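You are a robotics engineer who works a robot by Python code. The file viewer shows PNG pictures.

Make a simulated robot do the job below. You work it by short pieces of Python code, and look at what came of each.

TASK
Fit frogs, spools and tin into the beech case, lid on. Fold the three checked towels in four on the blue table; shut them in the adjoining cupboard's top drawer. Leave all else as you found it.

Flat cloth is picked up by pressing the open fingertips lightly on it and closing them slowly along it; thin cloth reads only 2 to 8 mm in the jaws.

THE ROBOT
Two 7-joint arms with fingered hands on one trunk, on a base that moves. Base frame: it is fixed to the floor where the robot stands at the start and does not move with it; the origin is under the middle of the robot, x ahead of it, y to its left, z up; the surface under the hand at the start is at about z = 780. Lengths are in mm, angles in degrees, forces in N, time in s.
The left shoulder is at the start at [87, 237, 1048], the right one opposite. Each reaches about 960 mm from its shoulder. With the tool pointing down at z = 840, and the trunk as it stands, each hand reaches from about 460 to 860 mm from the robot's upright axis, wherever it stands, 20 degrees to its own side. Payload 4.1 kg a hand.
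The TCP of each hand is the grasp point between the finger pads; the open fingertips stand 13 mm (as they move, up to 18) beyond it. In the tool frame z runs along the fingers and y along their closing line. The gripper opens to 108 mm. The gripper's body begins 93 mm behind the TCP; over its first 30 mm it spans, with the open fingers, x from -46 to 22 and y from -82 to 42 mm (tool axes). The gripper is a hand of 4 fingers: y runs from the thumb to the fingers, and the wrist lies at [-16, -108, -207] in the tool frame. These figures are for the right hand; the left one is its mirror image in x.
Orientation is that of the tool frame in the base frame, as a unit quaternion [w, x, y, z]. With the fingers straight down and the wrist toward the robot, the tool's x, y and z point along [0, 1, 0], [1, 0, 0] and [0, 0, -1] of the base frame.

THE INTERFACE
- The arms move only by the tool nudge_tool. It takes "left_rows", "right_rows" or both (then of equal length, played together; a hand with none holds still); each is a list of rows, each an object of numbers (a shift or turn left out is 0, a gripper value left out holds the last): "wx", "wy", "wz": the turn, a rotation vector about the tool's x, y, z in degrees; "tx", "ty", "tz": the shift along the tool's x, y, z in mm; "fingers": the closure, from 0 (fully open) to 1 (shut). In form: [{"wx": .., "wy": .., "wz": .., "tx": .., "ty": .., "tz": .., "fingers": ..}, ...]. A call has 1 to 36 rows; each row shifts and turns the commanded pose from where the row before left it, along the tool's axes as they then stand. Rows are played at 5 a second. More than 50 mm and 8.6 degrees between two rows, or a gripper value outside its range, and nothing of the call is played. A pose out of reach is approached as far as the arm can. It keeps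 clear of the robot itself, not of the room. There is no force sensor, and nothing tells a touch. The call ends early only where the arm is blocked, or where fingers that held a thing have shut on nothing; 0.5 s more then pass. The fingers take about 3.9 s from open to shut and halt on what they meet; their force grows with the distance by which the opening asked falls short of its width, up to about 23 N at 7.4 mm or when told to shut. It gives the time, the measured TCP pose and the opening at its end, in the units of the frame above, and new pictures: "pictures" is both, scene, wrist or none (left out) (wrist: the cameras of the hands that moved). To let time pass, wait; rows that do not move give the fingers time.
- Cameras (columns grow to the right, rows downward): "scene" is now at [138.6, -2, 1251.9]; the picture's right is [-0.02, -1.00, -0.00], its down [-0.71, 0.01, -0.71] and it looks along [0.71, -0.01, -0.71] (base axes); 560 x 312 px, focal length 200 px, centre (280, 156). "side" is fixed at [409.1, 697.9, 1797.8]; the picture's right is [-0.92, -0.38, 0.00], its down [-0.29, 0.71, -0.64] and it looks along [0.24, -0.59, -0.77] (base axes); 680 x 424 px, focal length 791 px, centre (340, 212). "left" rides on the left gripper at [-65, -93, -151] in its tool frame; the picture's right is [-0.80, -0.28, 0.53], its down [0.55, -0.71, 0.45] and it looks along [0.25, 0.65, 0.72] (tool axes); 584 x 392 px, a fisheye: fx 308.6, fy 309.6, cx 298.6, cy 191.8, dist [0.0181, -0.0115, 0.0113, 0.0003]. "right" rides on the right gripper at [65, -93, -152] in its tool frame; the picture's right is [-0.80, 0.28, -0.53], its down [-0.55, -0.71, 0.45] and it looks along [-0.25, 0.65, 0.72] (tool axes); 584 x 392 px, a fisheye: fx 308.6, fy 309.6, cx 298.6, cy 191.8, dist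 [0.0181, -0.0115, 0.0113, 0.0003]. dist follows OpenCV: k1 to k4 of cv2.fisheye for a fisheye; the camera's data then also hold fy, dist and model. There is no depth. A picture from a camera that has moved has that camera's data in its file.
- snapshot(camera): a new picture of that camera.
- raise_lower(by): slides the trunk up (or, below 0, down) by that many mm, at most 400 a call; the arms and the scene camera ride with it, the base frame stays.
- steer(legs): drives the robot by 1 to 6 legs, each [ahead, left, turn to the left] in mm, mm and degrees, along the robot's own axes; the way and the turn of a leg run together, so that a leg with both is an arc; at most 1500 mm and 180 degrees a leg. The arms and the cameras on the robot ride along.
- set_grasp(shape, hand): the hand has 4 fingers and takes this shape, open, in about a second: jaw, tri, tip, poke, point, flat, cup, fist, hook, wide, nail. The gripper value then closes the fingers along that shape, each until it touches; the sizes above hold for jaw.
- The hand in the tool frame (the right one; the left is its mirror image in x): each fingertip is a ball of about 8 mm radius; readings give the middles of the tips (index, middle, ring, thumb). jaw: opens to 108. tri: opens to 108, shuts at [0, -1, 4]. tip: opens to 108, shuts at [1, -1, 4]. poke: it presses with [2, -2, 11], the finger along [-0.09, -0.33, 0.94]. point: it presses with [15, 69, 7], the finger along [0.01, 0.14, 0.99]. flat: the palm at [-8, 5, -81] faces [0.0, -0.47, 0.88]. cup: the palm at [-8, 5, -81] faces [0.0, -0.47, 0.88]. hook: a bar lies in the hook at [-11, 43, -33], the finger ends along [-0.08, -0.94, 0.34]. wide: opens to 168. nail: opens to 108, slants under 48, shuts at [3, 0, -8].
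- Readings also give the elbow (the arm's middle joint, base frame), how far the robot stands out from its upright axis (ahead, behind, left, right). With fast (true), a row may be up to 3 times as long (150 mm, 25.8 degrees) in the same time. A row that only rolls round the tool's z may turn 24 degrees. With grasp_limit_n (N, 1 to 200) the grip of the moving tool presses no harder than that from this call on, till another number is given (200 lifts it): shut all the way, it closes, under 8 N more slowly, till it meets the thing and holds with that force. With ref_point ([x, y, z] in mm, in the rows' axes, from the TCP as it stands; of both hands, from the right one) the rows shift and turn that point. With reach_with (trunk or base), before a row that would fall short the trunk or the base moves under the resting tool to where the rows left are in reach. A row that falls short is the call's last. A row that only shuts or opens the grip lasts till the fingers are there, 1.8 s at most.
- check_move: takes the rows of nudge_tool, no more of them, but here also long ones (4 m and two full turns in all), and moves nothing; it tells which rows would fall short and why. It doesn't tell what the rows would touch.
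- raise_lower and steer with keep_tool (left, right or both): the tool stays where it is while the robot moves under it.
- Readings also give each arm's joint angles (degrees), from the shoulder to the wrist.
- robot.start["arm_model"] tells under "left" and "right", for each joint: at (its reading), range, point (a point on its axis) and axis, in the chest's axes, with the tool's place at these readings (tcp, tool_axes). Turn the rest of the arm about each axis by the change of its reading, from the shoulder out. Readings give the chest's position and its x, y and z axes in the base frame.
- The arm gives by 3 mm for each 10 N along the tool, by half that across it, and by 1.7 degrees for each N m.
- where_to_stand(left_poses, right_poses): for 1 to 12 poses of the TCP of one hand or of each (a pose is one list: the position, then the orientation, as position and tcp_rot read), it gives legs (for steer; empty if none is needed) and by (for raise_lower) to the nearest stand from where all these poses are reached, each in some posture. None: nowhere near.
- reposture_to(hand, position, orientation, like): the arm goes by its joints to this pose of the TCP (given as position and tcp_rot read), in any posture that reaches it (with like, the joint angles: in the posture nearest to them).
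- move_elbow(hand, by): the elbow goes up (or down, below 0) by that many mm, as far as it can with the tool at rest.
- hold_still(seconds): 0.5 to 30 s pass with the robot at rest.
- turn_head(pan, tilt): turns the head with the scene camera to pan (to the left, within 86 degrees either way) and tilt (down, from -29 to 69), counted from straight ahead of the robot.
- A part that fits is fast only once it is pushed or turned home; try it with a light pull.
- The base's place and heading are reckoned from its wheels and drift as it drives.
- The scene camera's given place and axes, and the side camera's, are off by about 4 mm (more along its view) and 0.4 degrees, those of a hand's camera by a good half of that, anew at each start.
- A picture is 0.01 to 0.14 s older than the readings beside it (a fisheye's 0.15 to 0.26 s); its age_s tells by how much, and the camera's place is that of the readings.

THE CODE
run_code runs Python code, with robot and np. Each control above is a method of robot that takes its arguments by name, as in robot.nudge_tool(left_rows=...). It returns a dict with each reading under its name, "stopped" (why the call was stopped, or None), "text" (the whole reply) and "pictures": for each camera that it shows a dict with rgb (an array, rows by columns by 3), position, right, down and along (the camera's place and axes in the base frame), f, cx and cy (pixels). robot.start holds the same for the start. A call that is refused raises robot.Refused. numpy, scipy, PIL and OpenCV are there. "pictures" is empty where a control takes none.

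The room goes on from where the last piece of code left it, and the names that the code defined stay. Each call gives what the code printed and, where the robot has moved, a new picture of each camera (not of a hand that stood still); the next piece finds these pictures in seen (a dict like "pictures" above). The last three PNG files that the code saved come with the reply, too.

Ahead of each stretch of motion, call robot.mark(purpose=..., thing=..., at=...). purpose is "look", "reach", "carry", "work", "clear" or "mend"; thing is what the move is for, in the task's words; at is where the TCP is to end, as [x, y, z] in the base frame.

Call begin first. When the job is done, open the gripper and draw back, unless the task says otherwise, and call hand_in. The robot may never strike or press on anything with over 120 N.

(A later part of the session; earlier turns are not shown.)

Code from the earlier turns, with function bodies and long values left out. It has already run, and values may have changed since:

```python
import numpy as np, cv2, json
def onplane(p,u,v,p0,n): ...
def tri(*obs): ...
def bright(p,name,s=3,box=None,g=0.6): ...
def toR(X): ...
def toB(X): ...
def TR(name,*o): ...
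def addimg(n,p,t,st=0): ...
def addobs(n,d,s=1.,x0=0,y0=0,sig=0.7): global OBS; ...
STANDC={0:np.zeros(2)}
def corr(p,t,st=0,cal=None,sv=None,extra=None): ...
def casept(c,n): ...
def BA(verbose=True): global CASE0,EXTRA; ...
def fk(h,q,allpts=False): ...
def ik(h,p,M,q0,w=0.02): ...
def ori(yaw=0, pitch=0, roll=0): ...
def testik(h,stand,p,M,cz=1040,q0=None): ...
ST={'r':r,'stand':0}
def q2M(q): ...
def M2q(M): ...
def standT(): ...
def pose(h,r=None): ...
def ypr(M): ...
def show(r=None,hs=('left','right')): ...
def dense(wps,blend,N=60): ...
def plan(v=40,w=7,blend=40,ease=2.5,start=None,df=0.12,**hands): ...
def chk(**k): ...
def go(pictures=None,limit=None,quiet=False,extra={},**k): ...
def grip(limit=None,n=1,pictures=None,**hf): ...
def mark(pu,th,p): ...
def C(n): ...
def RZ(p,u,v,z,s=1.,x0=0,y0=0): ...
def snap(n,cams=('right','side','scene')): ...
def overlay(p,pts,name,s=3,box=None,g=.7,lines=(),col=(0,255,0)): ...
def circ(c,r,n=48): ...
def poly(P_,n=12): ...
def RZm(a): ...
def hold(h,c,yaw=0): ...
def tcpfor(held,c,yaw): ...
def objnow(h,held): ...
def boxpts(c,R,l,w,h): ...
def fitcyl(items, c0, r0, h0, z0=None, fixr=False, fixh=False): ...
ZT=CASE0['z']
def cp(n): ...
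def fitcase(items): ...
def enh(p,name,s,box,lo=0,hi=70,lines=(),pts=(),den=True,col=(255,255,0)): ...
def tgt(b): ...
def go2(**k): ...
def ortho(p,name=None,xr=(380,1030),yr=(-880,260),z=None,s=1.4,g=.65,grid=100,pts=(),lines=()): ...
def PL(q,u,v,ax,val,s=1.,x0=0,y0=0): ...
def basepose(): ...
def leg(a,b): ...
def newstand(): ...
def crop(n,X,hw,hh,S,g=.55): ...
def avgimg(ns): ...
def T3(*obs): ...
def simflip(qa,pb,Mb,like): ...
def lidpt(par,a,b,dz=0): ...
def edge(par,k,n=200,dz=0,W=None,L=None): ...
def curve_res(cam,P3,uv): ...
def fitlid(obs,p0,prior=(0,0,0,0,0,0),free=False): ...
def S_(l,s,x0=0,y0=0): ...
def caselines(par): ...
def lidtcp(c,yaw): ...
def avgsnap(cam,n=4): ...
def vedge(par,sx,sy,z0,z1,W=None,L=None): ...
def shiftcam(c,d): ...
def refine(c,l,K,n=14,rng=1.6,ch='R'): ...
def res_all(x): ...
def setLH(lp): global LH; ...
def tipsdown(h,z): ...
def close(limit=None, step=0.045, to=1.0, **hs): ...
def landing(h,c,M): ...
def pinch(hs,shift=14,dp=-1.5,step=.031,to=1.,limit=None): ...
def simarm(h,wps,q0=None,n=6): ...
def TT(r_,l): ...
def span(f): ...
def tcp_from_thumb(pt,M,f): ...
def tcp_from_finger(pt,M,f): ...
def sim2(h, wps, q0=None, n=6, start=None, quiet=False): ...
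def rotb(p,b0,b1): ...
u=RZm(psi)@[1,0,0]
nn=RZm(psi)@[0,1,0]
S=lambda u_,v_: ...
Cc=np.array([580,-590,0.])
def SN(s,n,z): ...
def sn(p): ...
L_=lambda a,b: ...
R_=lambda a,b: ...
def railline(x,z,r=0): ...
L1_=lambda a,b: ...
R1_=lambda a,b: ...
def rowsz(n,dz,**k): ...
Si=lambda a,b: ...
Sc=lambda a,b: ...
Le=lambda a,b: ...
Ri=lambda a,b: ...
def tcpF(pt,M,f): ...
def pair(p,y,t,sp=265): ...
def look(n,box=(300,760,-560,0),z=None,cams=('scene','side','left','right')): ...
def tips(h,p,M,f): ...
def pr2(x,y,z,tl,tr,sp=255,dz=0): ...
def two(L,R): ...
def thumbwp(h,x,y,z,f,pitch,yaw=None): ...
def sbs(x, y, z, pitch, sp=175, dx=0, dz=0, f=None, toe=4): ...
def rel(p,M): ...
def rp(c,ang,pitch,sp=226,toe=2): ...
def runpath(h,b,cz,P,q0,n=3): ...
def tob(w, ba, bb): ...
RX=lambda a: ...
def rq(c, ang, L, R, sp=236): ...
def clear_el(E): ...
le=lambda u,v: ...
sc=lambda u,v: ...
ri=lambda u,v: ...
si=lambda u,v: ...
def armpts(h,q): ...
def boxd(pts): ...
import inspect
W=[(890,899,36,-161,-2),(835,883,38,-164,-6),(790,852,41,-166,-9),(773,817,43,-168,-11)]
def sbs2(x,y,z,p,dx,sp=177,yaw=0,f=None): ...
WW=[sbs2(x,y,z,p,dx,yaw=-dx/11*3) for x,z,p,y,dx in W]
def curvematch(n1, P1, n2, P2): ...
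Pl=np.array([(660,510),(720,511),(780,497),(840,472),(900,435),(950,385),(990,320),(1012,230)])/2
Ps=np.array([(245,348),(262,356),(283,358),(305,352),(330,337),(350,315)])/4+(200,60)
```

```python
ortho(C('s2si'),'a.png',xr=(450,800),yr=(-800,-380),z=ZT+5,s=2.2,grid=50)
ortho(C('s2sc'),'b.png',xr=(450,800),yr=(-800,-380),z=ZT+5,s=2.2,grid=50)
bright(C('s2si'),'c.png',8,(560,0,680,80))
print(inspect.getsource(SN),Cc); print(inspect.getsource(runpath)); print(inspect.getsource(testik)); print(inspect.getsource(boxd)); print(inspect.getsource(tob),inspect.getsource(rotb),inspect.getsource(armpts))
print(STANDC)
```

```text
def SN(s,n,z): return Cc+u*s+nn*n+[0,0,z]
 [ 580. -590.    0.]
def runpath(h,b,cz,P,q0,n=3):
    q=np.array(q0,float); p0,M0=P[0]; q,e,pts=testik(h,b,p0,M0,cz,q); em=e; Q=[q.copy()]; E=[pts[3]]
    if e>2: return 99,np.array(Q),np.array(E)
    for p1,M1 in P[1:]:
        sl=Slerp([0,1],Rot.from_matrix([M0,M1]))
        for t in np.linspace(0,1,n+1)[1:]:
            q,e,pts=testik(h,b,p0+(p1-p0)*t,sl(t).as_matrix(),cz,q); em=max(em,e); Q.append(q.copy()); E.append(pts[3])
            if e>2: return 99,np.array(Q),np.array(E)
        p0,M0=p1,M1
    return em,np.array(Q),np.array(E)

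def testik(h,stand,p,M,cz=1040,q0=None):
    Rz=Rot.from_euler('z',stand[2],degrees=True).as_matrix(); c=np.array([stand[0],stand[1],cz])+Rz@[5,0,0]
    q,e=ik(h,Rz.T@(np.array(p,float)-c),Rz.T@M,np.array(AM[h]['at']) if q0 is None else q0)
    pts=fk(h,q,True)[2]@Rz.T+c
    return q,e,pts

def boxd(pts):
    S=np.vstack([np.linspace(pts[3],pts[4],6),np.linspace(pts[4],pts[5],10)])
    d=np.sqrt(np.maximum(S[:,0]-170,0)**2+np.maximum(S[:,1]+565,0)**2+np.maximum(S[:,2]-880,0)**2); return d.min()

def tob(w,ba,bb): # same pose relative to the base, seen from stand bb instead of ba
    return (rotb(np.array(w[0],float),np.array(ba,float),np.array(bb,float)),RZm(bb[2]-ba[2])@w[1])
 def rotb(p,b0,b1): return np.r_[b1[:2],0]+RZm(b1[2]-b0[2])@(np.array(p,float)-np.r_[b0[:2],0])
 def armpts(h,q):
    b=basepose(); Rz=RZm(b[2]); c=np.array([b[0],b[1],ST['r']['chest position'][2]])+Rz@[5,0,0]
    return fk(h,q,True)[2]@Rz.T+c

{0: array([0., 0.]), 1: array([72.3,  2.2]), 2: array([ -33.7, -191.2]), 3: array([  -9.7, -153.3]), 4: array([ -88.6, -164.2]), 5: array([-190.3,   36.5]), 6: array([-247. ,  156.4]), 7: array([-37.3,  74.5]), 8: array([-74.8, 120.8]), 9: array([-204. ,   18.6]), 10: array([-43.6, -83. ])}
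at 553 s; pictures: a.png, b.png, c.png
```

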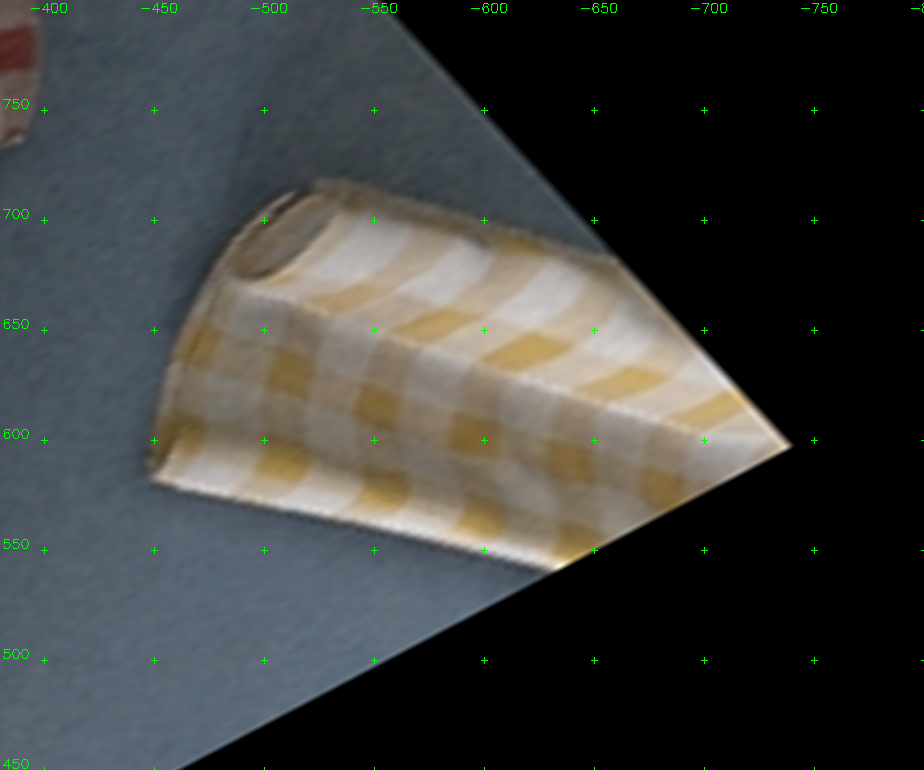

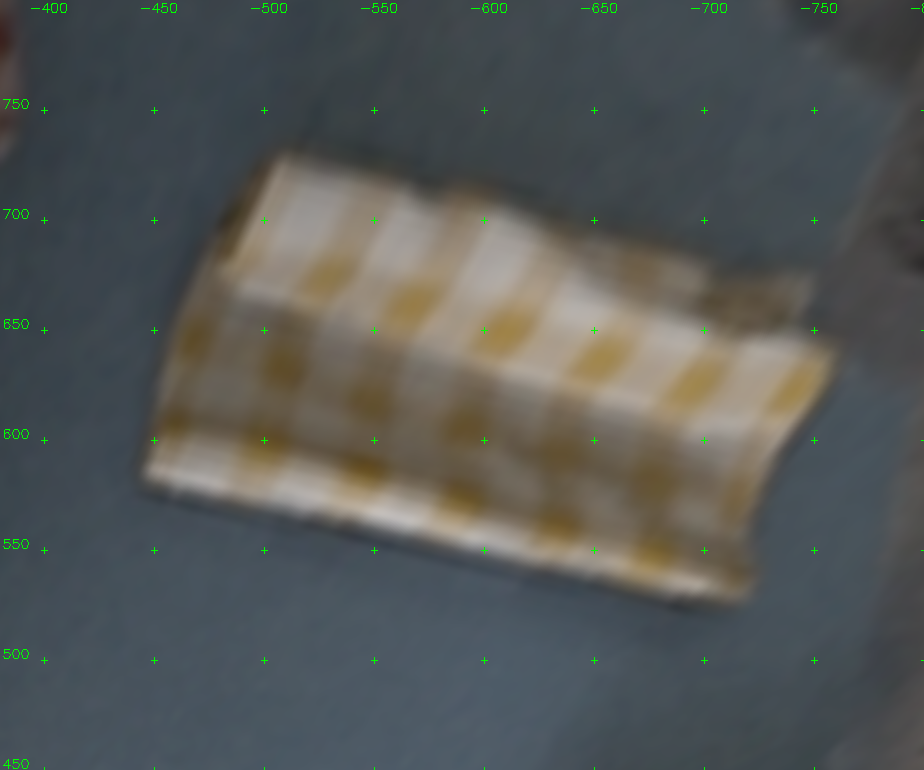

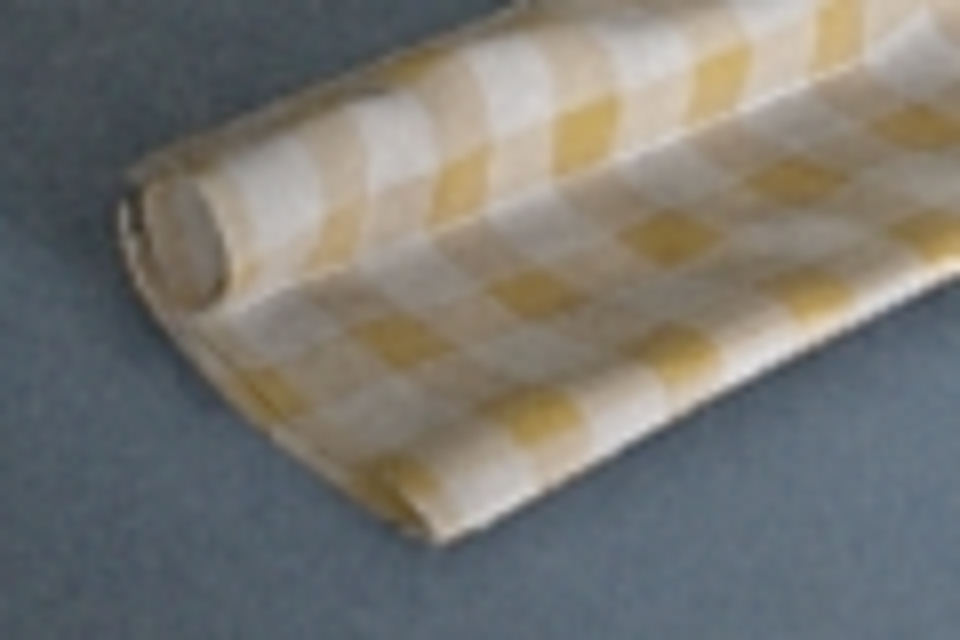

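```python
def sb(c,yaw,pitch,sp=180,toe=4,f=None):
    c=np.array(c,float); d=RZm(yaw)@[0,sp/2,0]
    return (c+d,ori(yaw-toe,pitch,0),f),(c-d,ori(yaw+toe,pitch,0),f)
b0=np.array(basepose()); cz0=ST['r']['chest position'][2]
g=SN(57,-30,800); print(g)
P1=[sb(g+[0,0,70],-15,15),sb(g,-15,3),sb(g+[-40,0,130],-15,10),sb((470,-590,1080),-10,20),sb((545,-595,1035),-8,20),sb((765,-605,815),-5,15),sb((740,-603,795),-5,2),sb((740,-603,900),-5,10)]
for B in [(-25,-186,-15),(-25,-186,-22),(-25,-186,-30),(10,-186,-22),(-80,-186,-22)]:
  for cz_ in (1146,1060):
    print('B',B,cz_)
    for i,h in enumerate(('left','right')):
        st=tob(pose(h),b0,B); st=(st[0]+[0,0,0],st[1])
        e,Q,E=runpath(h,B,cz_,[st]+[w[i][:2] for w in P1],ST['r'][h+'_joint angles'])
        print('  ',h,round(e,1),len(Q),'qmin',Q.min(0).round(),'qmax',Q.max(0).round(),'elY',E[:,1].min().round(),'elZ',E[:,2].min().round(),E[:,2].max().round())
```

```text
[ 627.3 -633.7  800. ]
B (-25, -186, -15) 1146
   left 99 13 qmin [  44.  -20.  -68.   52.  -32. -112.   47.] qmax [ 68.  18. -38.  96.  16. -70.  87.] elY -240.0 elZ 892.0 1010.0
   right 0.0 25 qmin [  58.   38. -144.   46.  -37.  -50.   80.] qmax [122. 102. -94. 134.  34.  16. 127.] elY -792.0 elZ 1087.0 1312.0
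B (-25, -186, -15) 1060
   left 0.0 25 qmin [  50.   -4.  -85.   36.  -26. -112.   62.] qmax [100.  19. -46. 106.  52. -60.  99.] elY -205.0 elZ 836.0 1152.0
   right 0.1 25 qmin [  66.   45. -138.   64.  -26.  -50.   26.] qmax [130. 103. -94. 133.  99.   1. 121.] elY -795.0 elZ 1057.0 1244.0
B (-25, -186, -22) 1146
   left 0.0 25 qmin [  44.    4.  -92.   47.  -32. -112.   67.] qmax [ 94.  25. -51. 116.  48. -58. 111.] elY -188.0 elZ 892.0 1206.0
   right 0.0 25 qmin [  58.   23. -144.   20.  -37.  -50.   94.] qmax [125.  88. -94. 129.  31.  30. 137.] elY -797.0 elZ 1087.0 1347.0
B (-25, -186, -22) 1060
   left 0.0 25 qmin [  50.    5.  -88.   56.  -26. -112.   63.] qmax [102.  27. -45. 113.  52. -65. 107.] elY -200.0 elZ 836.0 1183.0
   right 0.1 25 qmin [  66.   34. -134.   51.  -26.  -50.   15.] qmax [137.  89. -94. 128. 103.  -9. 121.] elY -806.0 elZ 1057.0 1287.0
B (-25, -186, -30) 1146
   left 0.0 25 qmin [  44.   14.  -96.   64.  -32. -112.   69.] qmax [ 97.  36. -48. 123.  49. -62. 119.] elY -186.0 elZ 892.0 1242.0
   right 99 19 qmin [  58.   10. -137.   21.  -37.  -50.   -9.] qmax [123.  74. -73. 122.  90.  -5. 127.] elY -806.0 elZ 1069.0 1371.0
B (-25, -186, -30) 1060
   left 0.0 25 qmin [  50.   14.  -92.   71.  -26. -112.   65.] qmax [104.  39. -42. 120.  58. -69. 114.] elY -203.0 elZ 836.0 1212.0
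   right 99 22 qmin [  66.   12. -139.   21.  -26.  -50.   -7.] qmax [138.  74. -72. 122.  95.  -5. 121.] elY -814.0 elZ 1036.0 1334.0
B (10, -186, -22) 1146
   left 99 13 qmin [  44.  -20.  -68.   70.  -35. -112.   41.] qmax [ 62.  18. -34. 105.  12. -81.  87.] elY -263.0 elZ 892.0 977.0
   right 0.0 25 qmin [  58.   32. -144.   49.  -37.  -50.   87.] qmax [123.  95. -94. 134.  31.  14. 127.] elY -801.0 elZ 1087.0 1326.0
B (10, -186, -22) 1060
   left 0.0 25 qmin [  50.    3.  -92.   67.  -26. -112.   65.] qmax [107.  27. -45. 116.  58. -69. 114.] elY -200.0 elZ 836.0 1213.0
   right 0.1 25 qmin [  66.   40. -135.   66.  -26.  -50.   29.] qmax [134.  96. -94. 134.  97.  -0. 121.] elY -806.0 elZ 1057.0 1266.0
B (-80, -186, -22) 1146
   left 99 20 qmin [  44.   -2. -133.   21.  -32. -112.   63.] qmax [ 85.  22. -50. 108.  88. -37.  94.] elY -250.0 elZ 892.0 1134.0
   right 99 19 qmin [  58.   17. -142.   21.  -37.  -50.   -4.] qmax [125.  78. -76. 119.  90.  -1. 127.] elY -797.0 elZ 1068.0 1371.0
B (-80, -186, -22) 1060
   left 0.1 25 qmin [  50.    2.  -86.   21.  -26. -112.   60.] qmax [ 94.  25. -44. 106.  64. -55.  93.] elY -250.0 elZ 836.0 1126.0
   right 99 19 qmin [  66.   19. -144.   21.  -26.  -50.   -6.] qmax [137.  78. -71. 119.  91.  -2. 121.] elY -806.0 elZ 1029.0 1321.0
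at 553 s; pictures: none, as the robot has not moved
```

```python
P1=[sb(g+[0,0,70],-15,15),sb(g,-15,3),sb(g+[-40,0,130],-15,10),sb((470,-585,1062),-10,20),sb((535,-585,1025),-8,20),sb((735,-590,815),-5,15),sb((712,-590,795),-5,2),sb((712,-590,900),-5,10)]
P2=[((np.array([690,-470,900.]),ori(-50,8,0)),(np.array([520,-570,900.]),ori(50,8,0))),pr2(465,-470,860,2,2,245),pr2(465,-470,791,2,2,245),pr2(450,-400,1000,2,2,245),pr2(405,-120,1245,5,5,245),pr2(397,-200,1190,10,10,245),pr2(397,-385,1000,15,15,245),pr2(397,-315,965,0,0,245),pr2(397,-160,807,-18,18,245)]
for B in [(-15,-186,-21),(-25,-186,-21),(0,-186,-21),(-15,-186,-18),(-15,-186,-25)]:
  for cz_ in (1146,1090):
    print('B',B,cz_)
    for i,h in enumerate(('left','right')):
        st=tob(pose(h),b0,B)
        e,Q,E=runpath(h,B,cz_,[st]+[w[i][:2] for w in P1+P2],ST['r'][h+'_joint angles'])
        print('  ',h,round(e,1),len(Q),'qmin',Q.min(0).round(),'qmax',Q.max(0).round(),'elY',E[:,1].min().round(),'elZ',E[:,2].min().round(),E[:,2].max().round())
```

```text
B (-15, -186, -21) 1146
   left 99 13 qmin [  44.  -20.  -68.   64.  -34. -112.   41.] qmax [ 63.  18. -35. 102.  14. -77.  87.] elY -258.0 elZ 892.0 984.0
   right 0.0 52 qmin [  58.   26. -144.   56.  -37.  -50.   71.] qmax [140.  91. -94. 131.  28.  46. 127.] elY -797.0 elZ 1087.0 1479.0
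B (-15, -186, -21) 1090
   left 0.0 52 qmin [  47.    3.  -90.   62.  -28. -112.  -27.] qmax [ 99.  77. -47. 116. 128. -41. 111.] elY -191.0 elZ 854.0 1252.0
   right 0.1 52 qmin [  63.   31. -141.   67.  -30.  -60.  -60.] qmax [129.  93. -65. 132. 143.   2. 123.] elY -802.0 elZ 1067.0 1376.0
B (-25, -186, -21) 1146
   left 99 13 qmin [  44.  -20.  -68.   62.  -33. -112.   40.] qmax [ 64.  18. -34. 101.  15. -76.  87.] elY -260.0 elZ 892.0 988.0
   right 0.0 52 qmin [  58.   26. -144.   50.  -37.  -50.   73.] qmax [138.  89. -94. 130.  29.  48. 127.] elY -796.0 elZ 1087.0 1469.0
B (-25, -186, -21) 1090
   left 0.0 52 qmin [  47.    3.  -89.   58.  -28. -112.  -30.] qmax [ 98.  75. -47. 115. 127. -42. 109.] elY -188.0 elZ 854.0 1248.0
   right 0.0 52 qmin [  63.   28. -144.   53.  -30.  -50.   78.] qmax [140.  91. -94. 131.  44.  56. 136.] elY -802.0 elZ 1067.0 1422.0
B (0, -186, -21) 1146
   left 99 13 qmin [  44.  -20.  -68.   67.  -34. -112.   42.] qmax [ 62.  18. -38. 104.  13. -79.  87.] elY -255.0 elZ 892.0 978.0
   right 0.0 52 qmin [  58.   27. -143.   63.  -37.  -50.   66.] qmax [144.  94. -94. 134.  30.  45. 127.] elY -799.0 elZ 1087.0 1496.0
B (0, -186, -21) 1090
   left 0.0 52 qmin [  47.    3.  -93.   67.  -28. -112.  -23.] qmax [102.  79. -48. 117. 131. -39. 114.] elY -195.0 elZ 854.0 1257.0
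   right 0.1 52 qmin [  63.   29. -144.   72.  -30.  -50.   51.] qmax [158.  96. -94. 135.  86.  56. 123.] elY -803.0 elZ 1067.0 1480.0
B (-15, -186, -18) 1146
   left 99 13 qmin [  44.  -20.  -68.   60.  -32. -112.   44.] qmax [ 65.  18. -38. 100.  15. -75.  87.] elY -245.0 elZ 892.0 990.0
   right 0.0 52 qmin [  58.   29. -143.   62.  -37.  -50.   66.] qmax [144.  97. -94. 134.  30.  45. 127.] elY -794.0 elZ 1087.0 1493.0
B (-15, -186, -18) 1090
   left 0.0 52 qmin [  47.   -1.  -89.   55.  -28. -112.  -31.] qmax [ 98.  72. -47. 113. 126. -43. 108.] elY -186.0 elZ 854.0 1247.0
   right 0.1 52 qmin [  63.   32. -144.   72.  -30.  -50.   48.] qmax [157.  99. -94. 134.  87.  55. 123.] elY -799.0 elZ 1067.0 1477.0
B (-15, -186, -25) 1146
   left 99 13 qmin [  44.  -20.  -68.   70.  -38. -112.   37.] qmax [ 61.  18. -32. 104.  13. -80.  87.] elY -275.0 elZ 892.0 977.0
   right 0.0 52 qmin [  58.   22. -144.   46.  -37.  -50.   74.] qmax [138.  84. -94. 128.  30.  49. 129.] elY -802.0 elZ 1087.0 1464.0
B (-15, -186, -25) 1090
   left 0.0 52 qmin [  47.    8.  -92.   69.  -28. -112.  -24.] qmax [100.  84. -46. 120. 131. -38. 115.] elY -197.0 elZ 854.0 1257.0
   right 0.1 52 qmin [  63.   24. -144.   50.  -30.  -50.   79.] qmax [141.  85. -94. 129.  42.  56. 136.] elY -809.0 elZ 1067.0 1422.0
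at 553 s; pictures: none, as the robot has not moved
```

```python
B5=np.array((-15,-186,-21.))
mark('mend','yellow checked towel',tob(pose('left'),b0,B5)[0])
r=robot.steer(legs=[leg(basepose(),B5)]);ST['r']=r;newstand()
show(); print(basepose())
look('s5')
bright(C('s5sc'),'a.png',2); bright(C('s5ri'),'b.png',2,g=.5); bright(C('s5le'),'c.png',2,g=.5)
```

```text
left [ 616.1 -447.6  868.3] ypr [-17.2  42.8  -0.4] w 36.8 q [ 44.2  18.  -68.4  97.7 -32.8 -83.6  85.9] elb [426.9 -37.6 890. ]
right [ 573.7 -631.3  867.4] ypr [-9.3 43.1  0.4] w 33.6 q [ 58.1  65.  -93.4 106.3 -37.7 -51.  127.1] elb [ 104.2 -796.6 1091. ]
t 554.3 stopped None chest [  -2.3 -185.7 1146.6]
[  -7.  -183.9  -20.5]
at 554 s; pictures: scene, right, left, side, a.png, b.png, c.png
```

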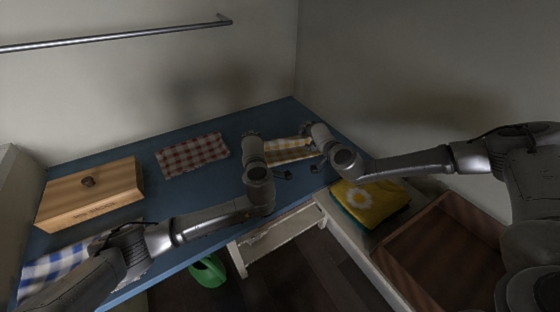

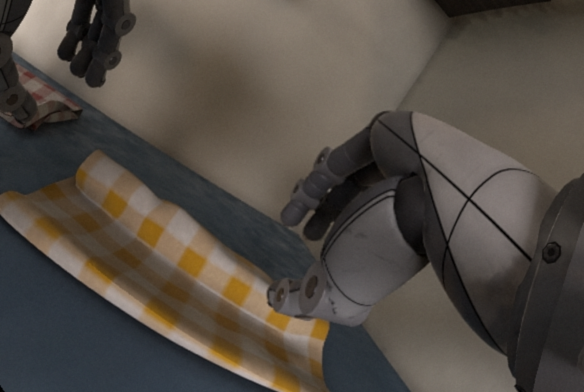

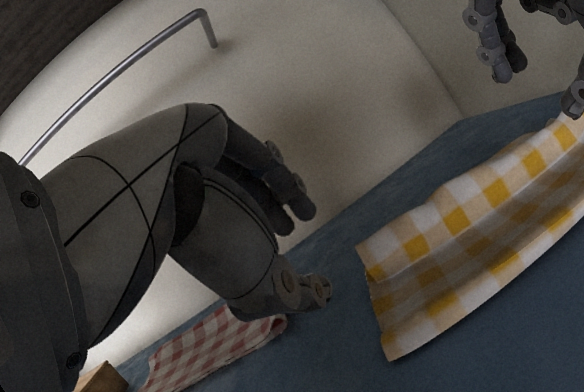

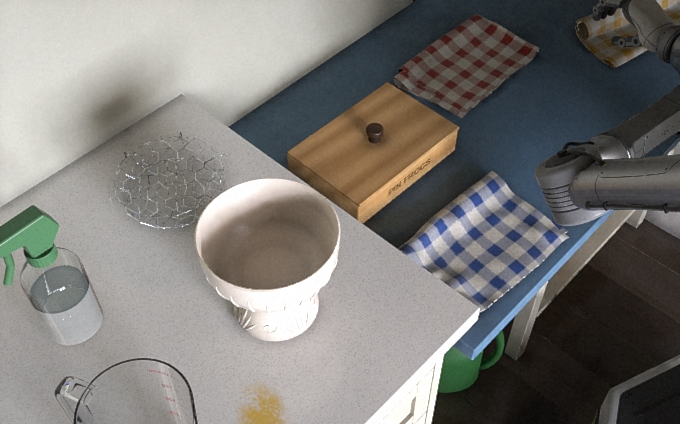

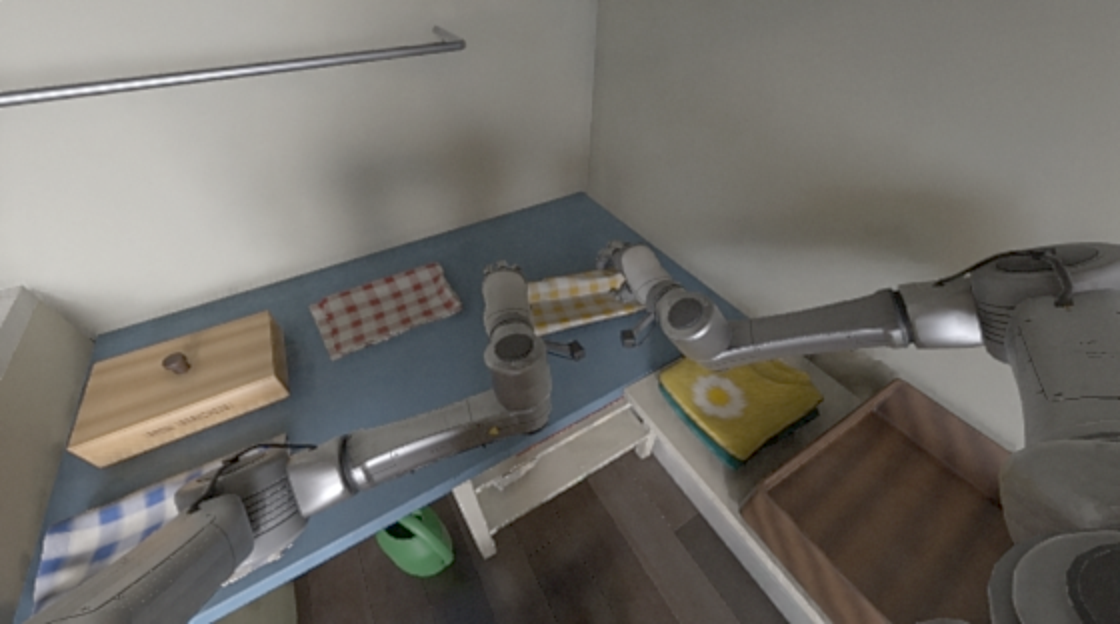

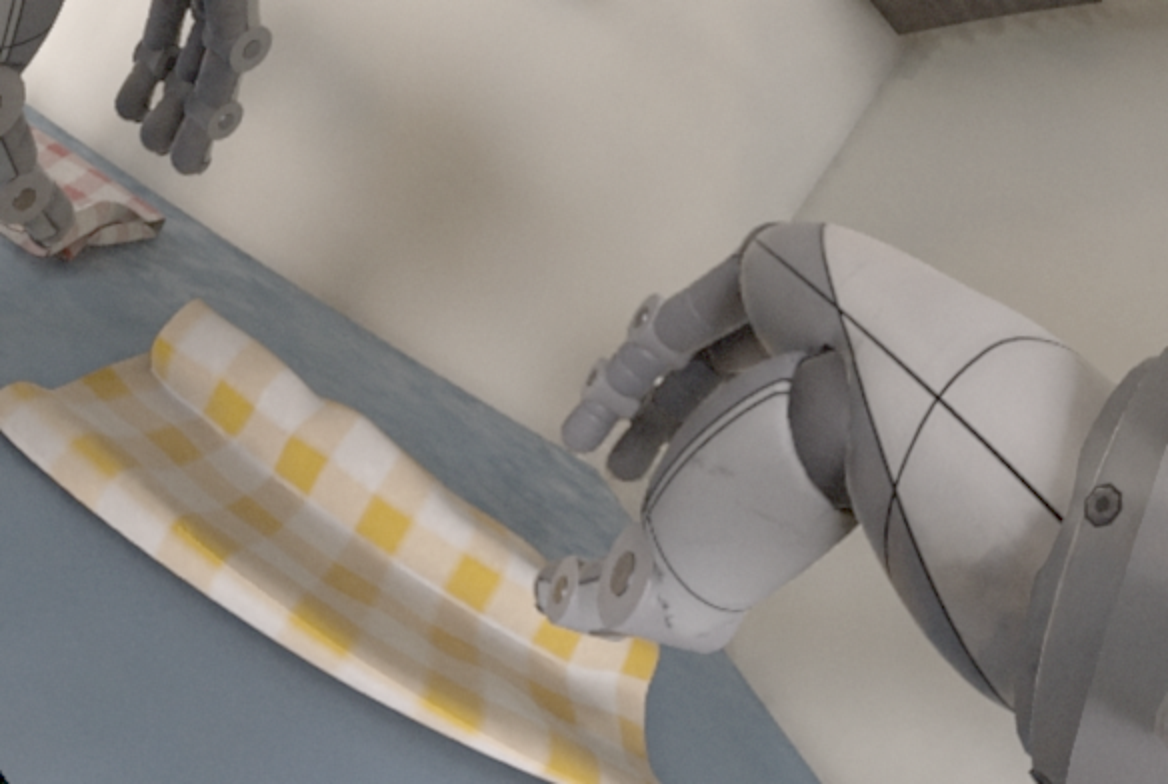

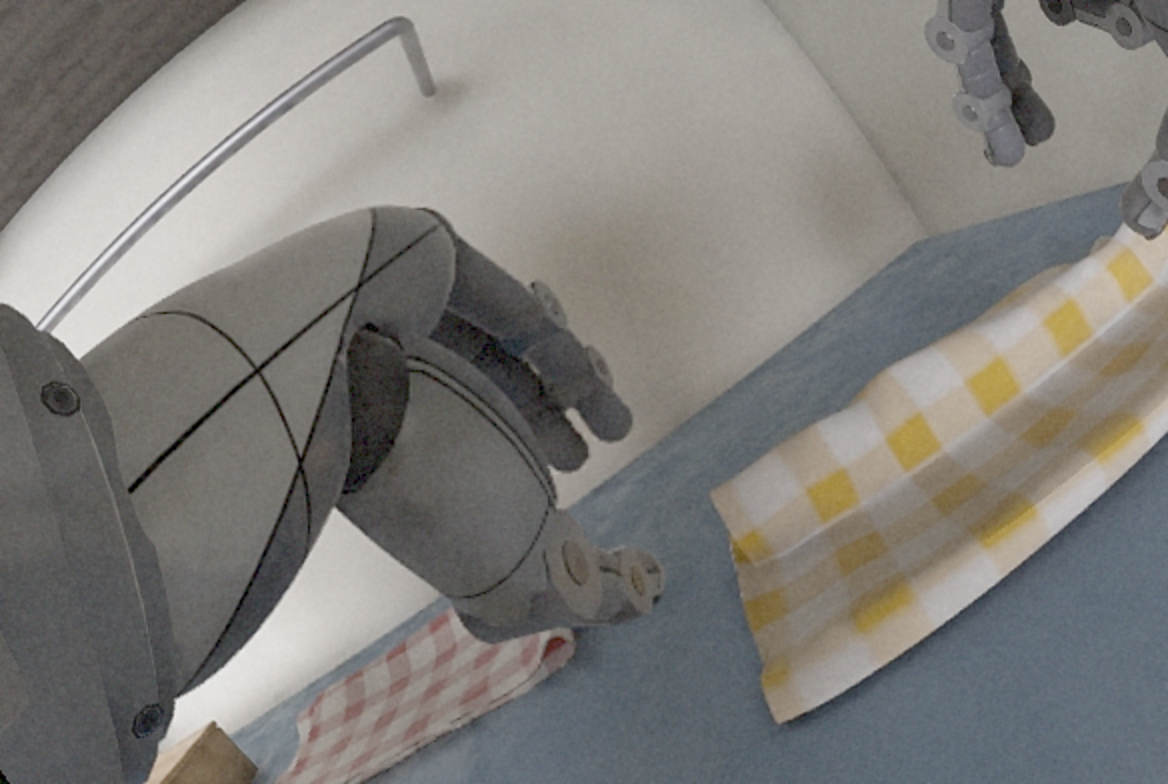

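```python
def sn(p): d=np.array(p)-Cc; return np.array([d@u,d@nn,p[2]]).round(1)
print(u,nn)
for nm,Ls,Rs in [('tube',[(748,547),(832,494),(912,440),(994,385),(1066,326),(1128,275)],[(162,350),(229,408),(300,464),(384,525),(475,583),(556,640)]),
 ('flat',[(768,607),(862,552),(957,492),(1048,426),(1125,358)],[(103,383),(170,443),(253,514),(350,582),(455,648)]),
 ('fold2',[(775,678),(880,610),(1005,527),(1120,438)],[(20,392),(98,455),(200,540),(320,628)]),
 ('top',[(711,495),(857,398)],[(197,299),(324,398)])]:
    for a,b in zip(Ls,Rs):
        X,e=T3(('s5le',*a,2,0,0),('s5ri',*b,2,0,0)); print(nm,X,sn(X),e)
print(sn(PL(C('s5ri'),658,645,2,812,2)),sn(PL(C('s5ri'),645,720,2,795,2)))
```

```text
[ 1.  -0.3  0. ] [0.3 1.  0. ]
tube [ 658.6 -482.   808.3] [ 48.  124.7 808.3] [1.2, 1.2]
tube [ 648.  -519.9  808. ] [ 47.5  85.3 808. ] [1.8, 1.8]
tube [ 634.6 -555.1  809.4] [ 43.7  47.8 809.4] [2.2, 2.2]
tube [ 622.7 -593.1  808.9] [ 42.    8.1 808.9] [1.8, 1.8]
tube [ 611.9 -632.6  809.4] [ 41.8 -32.9 809.4] [2.1, 2.1]
tube [ 598.6 -668.6  809. ] [ 38.3 -71.1 809. ] [3.5, 3.5]
flat [ 629.2 -472.7  797.2] [ 17.2 126.  797.2] [1.7, 1.7]
flat [ 614.7 -509.   799.5] [ 12.6  87.2 799.5] [1.7, 1.7]
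flat [ 604.6 -547.   797.9] [ 12.6  47.9 797.9] [1.9, 1.9]
flat [ 592.  -585.7  798.8] [ 10.5   7.3 798.8] [1.5, 1.5]
flat [ 582.  -626.7  798.5] [ 11.4 -34.9 798.5] [2.1, 2.1]
fold2 [ 587.7 -459.4  800.3] [-26.4 128.1 800.3] [1.7, 1.7]
fold2 [ 578.9 -495.1  802.8] [-25.6  91.4 802.8] [1.3, 1.3]
fold2 [ 564.1 -535.3  805.7] [-29.5  48.7 805.7] [1.0, 1.0]
fold2 [ 547.3 -573.8  809.7] [-35.8   7.2 809.7] [0.9, 0.9]
top [ 671.9 -483.   830.7] [ 61.1 127.1 830.7] [1.4, 1.4]
top [ 653.4 -551.6  830.6] [ 61.   56.1 830.6] [2.0, 2.0]
[  68.9 -124.1  812. ] [  30.8 -122.5  795. ]
at 554 s; pictures: none, as the robot has not moved
```

```python
def yg(z,pitch,f,ds=0): return (SN(61+ds,66,z),ori(-15-5,pitch,0),f),(SN(55+ds,-101,z),ori(-15+5,pitch,0),f)
W=[yg(880,22,.55,-22),yg(858,3,.46)]
mark('reach','yellow checked towel',SN(61,66,807))
go2(left=[w[0] for w in W],right=[w[1] for w in W],v=30,blend=25)
look('s6')
bright(C('s6sc'),'a.png',2); bright(C('s6ri'),'b.png',2,g=.6); bright(C('s6le'),'c.png',2,g=.6)
```

```text
left [ 655.5 -543.3  856.9] ypr [-19.6   2.9  -0.3] w 57.3 q [ 62.4   3.5 -51.3  71.3  15.5 -84.6  64.7] elb [ 441.9 -172.8  976. ]
right [ 606.4 -702.7  856.9] ypr [-9.9  3.1 -0.1] w 57.6 q [  96.5   59.2 -127.8   95.8   37.1  -20.9   93.5] elb [ 195.3 -748.9 1252. ]
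t 557.3 stopped None chest [  -1.3 -185.9 1145.1]
at 557 s; pictures: scene, right, left, side, a.png, b.png, c.png
```

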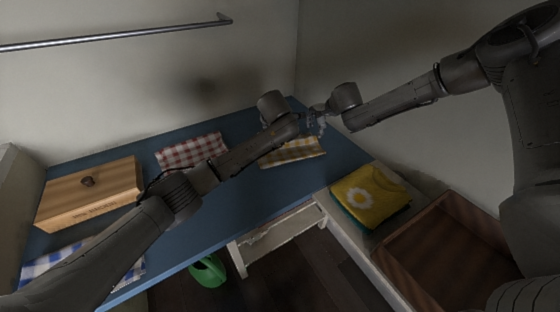

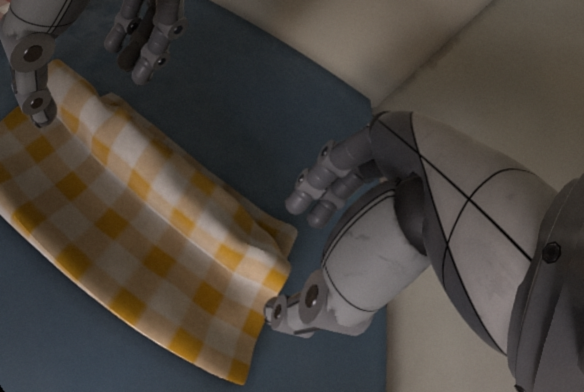

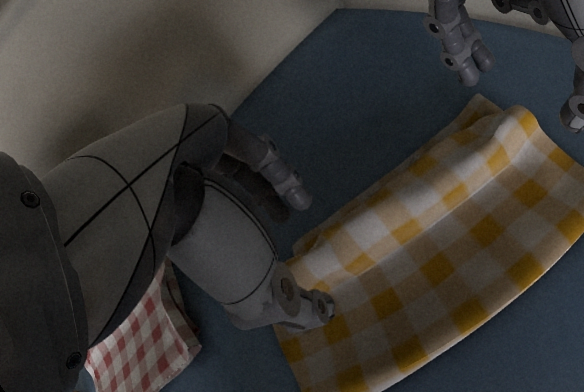

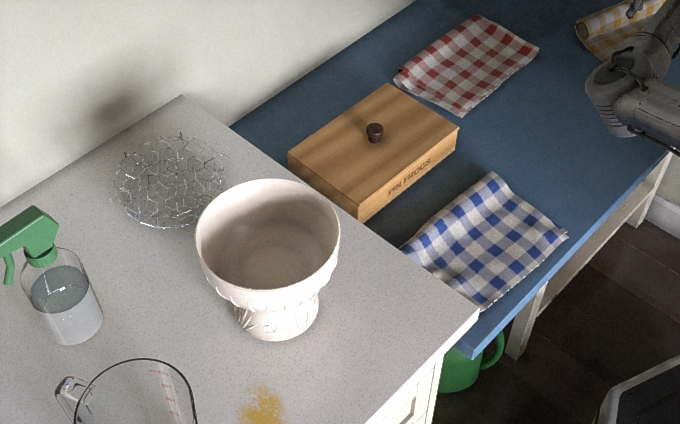

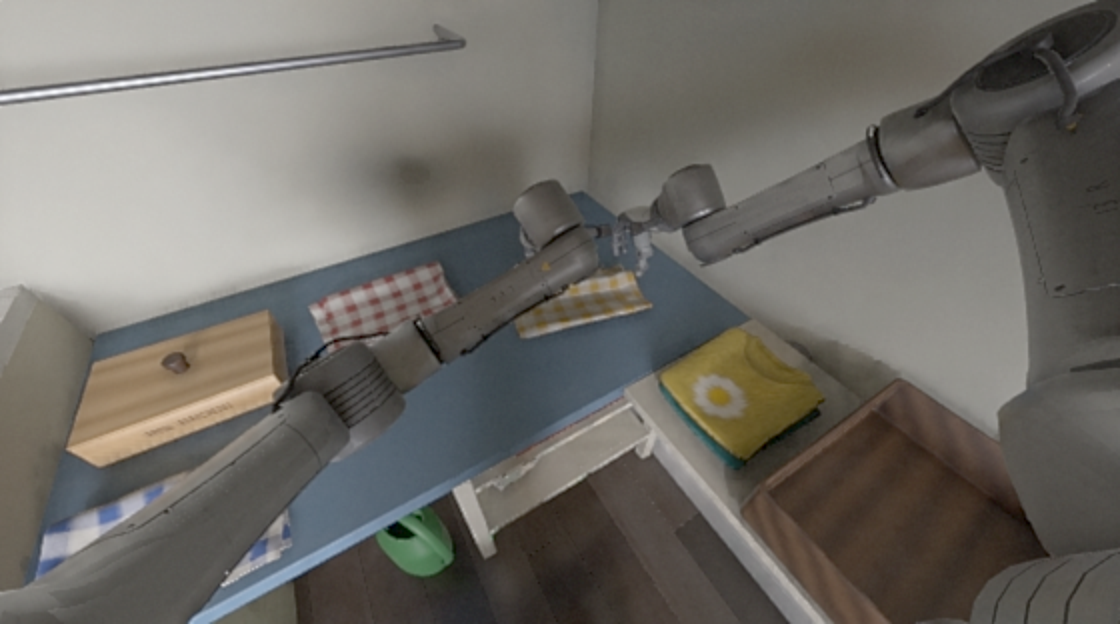

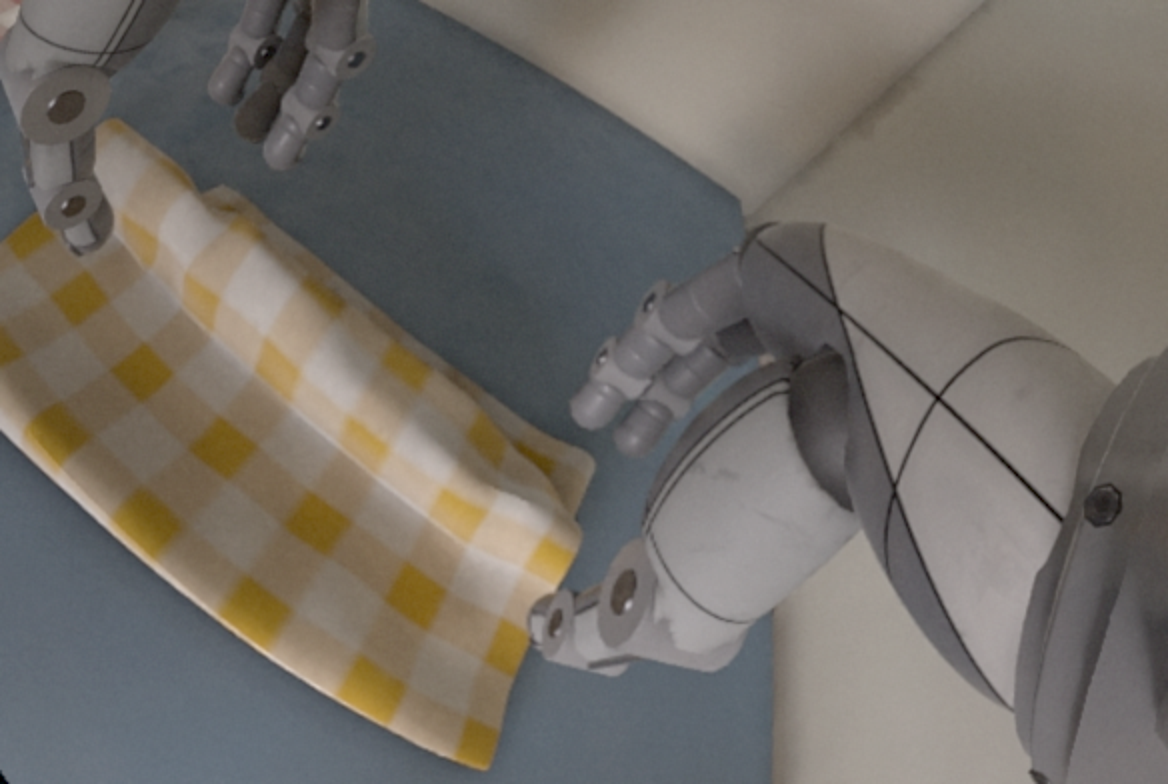

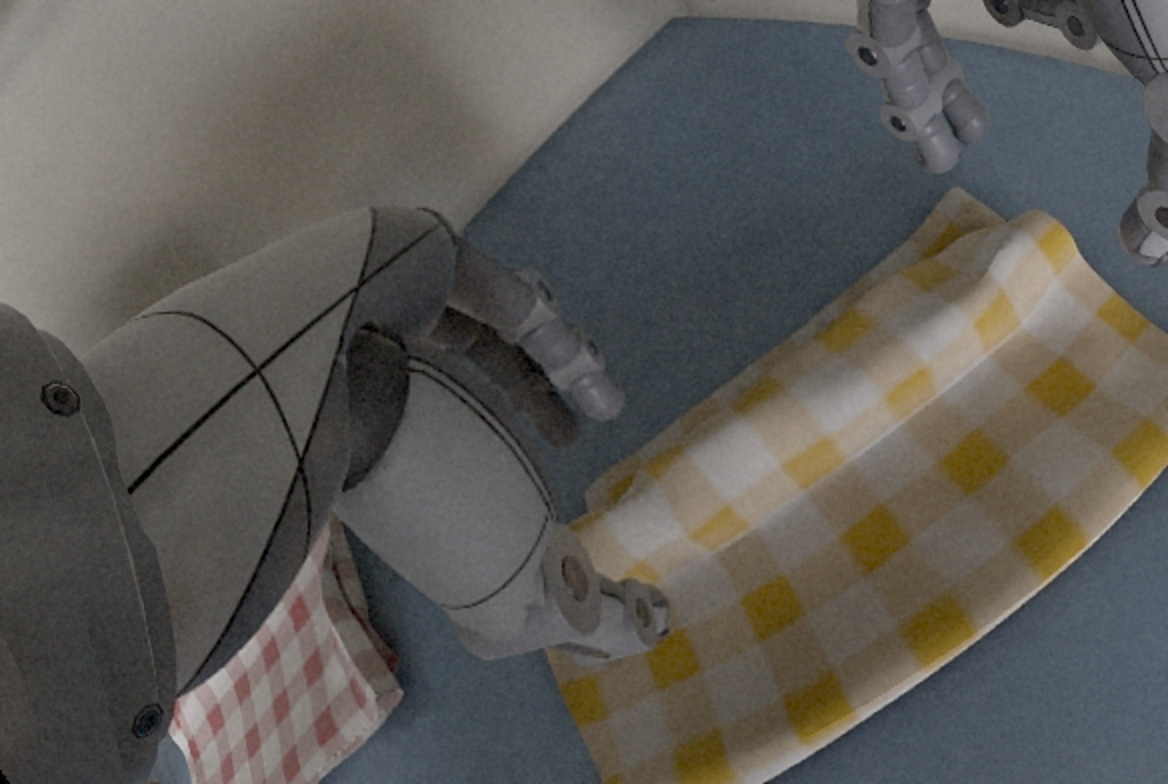

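```python
for nm,Ls,Rs in [('near',[(1055,245),(997,317),(910,390),(812,464),(720,528)],[(550,562),(460,515),(365,440),(277,370),(203,300)]),
 ('far',[(927,273),(845,331),(757,393),(662,462)],[(485,435),(405,365),(325,298),(250,230)]),
 ('lowcorner',[(958,186),(587,493)],[(594,458),(222,185)]),
 ('flat',[(1122,315),(1060,387),(973,462),(876,538),(773,606)],[(510,645),(417,597),(318,523),(222,447),(142,372)])]:
    for a,b in zip(Ls,Rs):
        X,e=T3(('s6le',*a,2,0,0),('s6ri',*b,2,0,0)); print(nm,X,sn(X),e)
bright(C('s6ri'),'b.png',5,(60,50,320,300),g=.6); bright(C('s6le'),'c.png',5,(270,70,560,320),g=.6)
print(sn(pose('left')[0]),sn(pose('right')[0]))
```

```text
near [ 602.1 -709.8  824.7] [  52.4 -110.   824.7] [2.4, 2.4]
near [ 608.2 -675.6  820.2] [ 49.4 -75.4 820.2] [2.0, 2.0]
near [ 619.  -636.6  820.9] [ 49.7 -34.9 820.9] [1.4, 1.4]
near [ 634.4 -598.8  812. ] [ 54.8   5.6 812. ] [1.7, 1.7]
near [ 645.5 -561.6  812.5] [ 55.9  44.4 812.5] [1.1, 1.1]
far [ 636.  -674.4  829. ] [ 75.9 -67.  829. ] [1.7, 1.7]
far [ 646.2 -639.   831.9] [ 76.6 -30.2 831.9] [1.7, 1.7]
far [ 656.4 -603.7  832.9] [ 77.3   6.5 832.9] [2.1, 2.1]
far [ 672.  -565.   827.8] [ 82.4  48.  827.8] [1.4, 1.4]
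lowcorner [ 652.4 -723.2  820.9] [ 104.4 -109.9  820.9] [1.5, 1.5]
lowcorner [ 710.9 -532.3  801.6] [111.5  89.6 801.6] [1.5, 1.5]
flat [ 573.1 -707.3  808.2] [  23.7 -115.1  808.2] [1.4, 1.4]
flat [ 580.5 -672.4  804. ] [ 21.8 -79.5 804. ] [1.6, 1.6]
flat [ 591.4 -632.7  805.2] [ 22.1 -38.3 805.2] [1.4, 1.4]
flat [ 601.4 -593.2  806.3] [ 21.5   2.4 806.3] [1.5, 1.5]
flat [ 614.4 -554.2  802.5] [ 24.   43.5 802.5] [1.5, 1.5]
[ 60.8  64.7 856.9] [  54.6 -102.   856.9]
at 557 s; pictures: b.png, c.png
```

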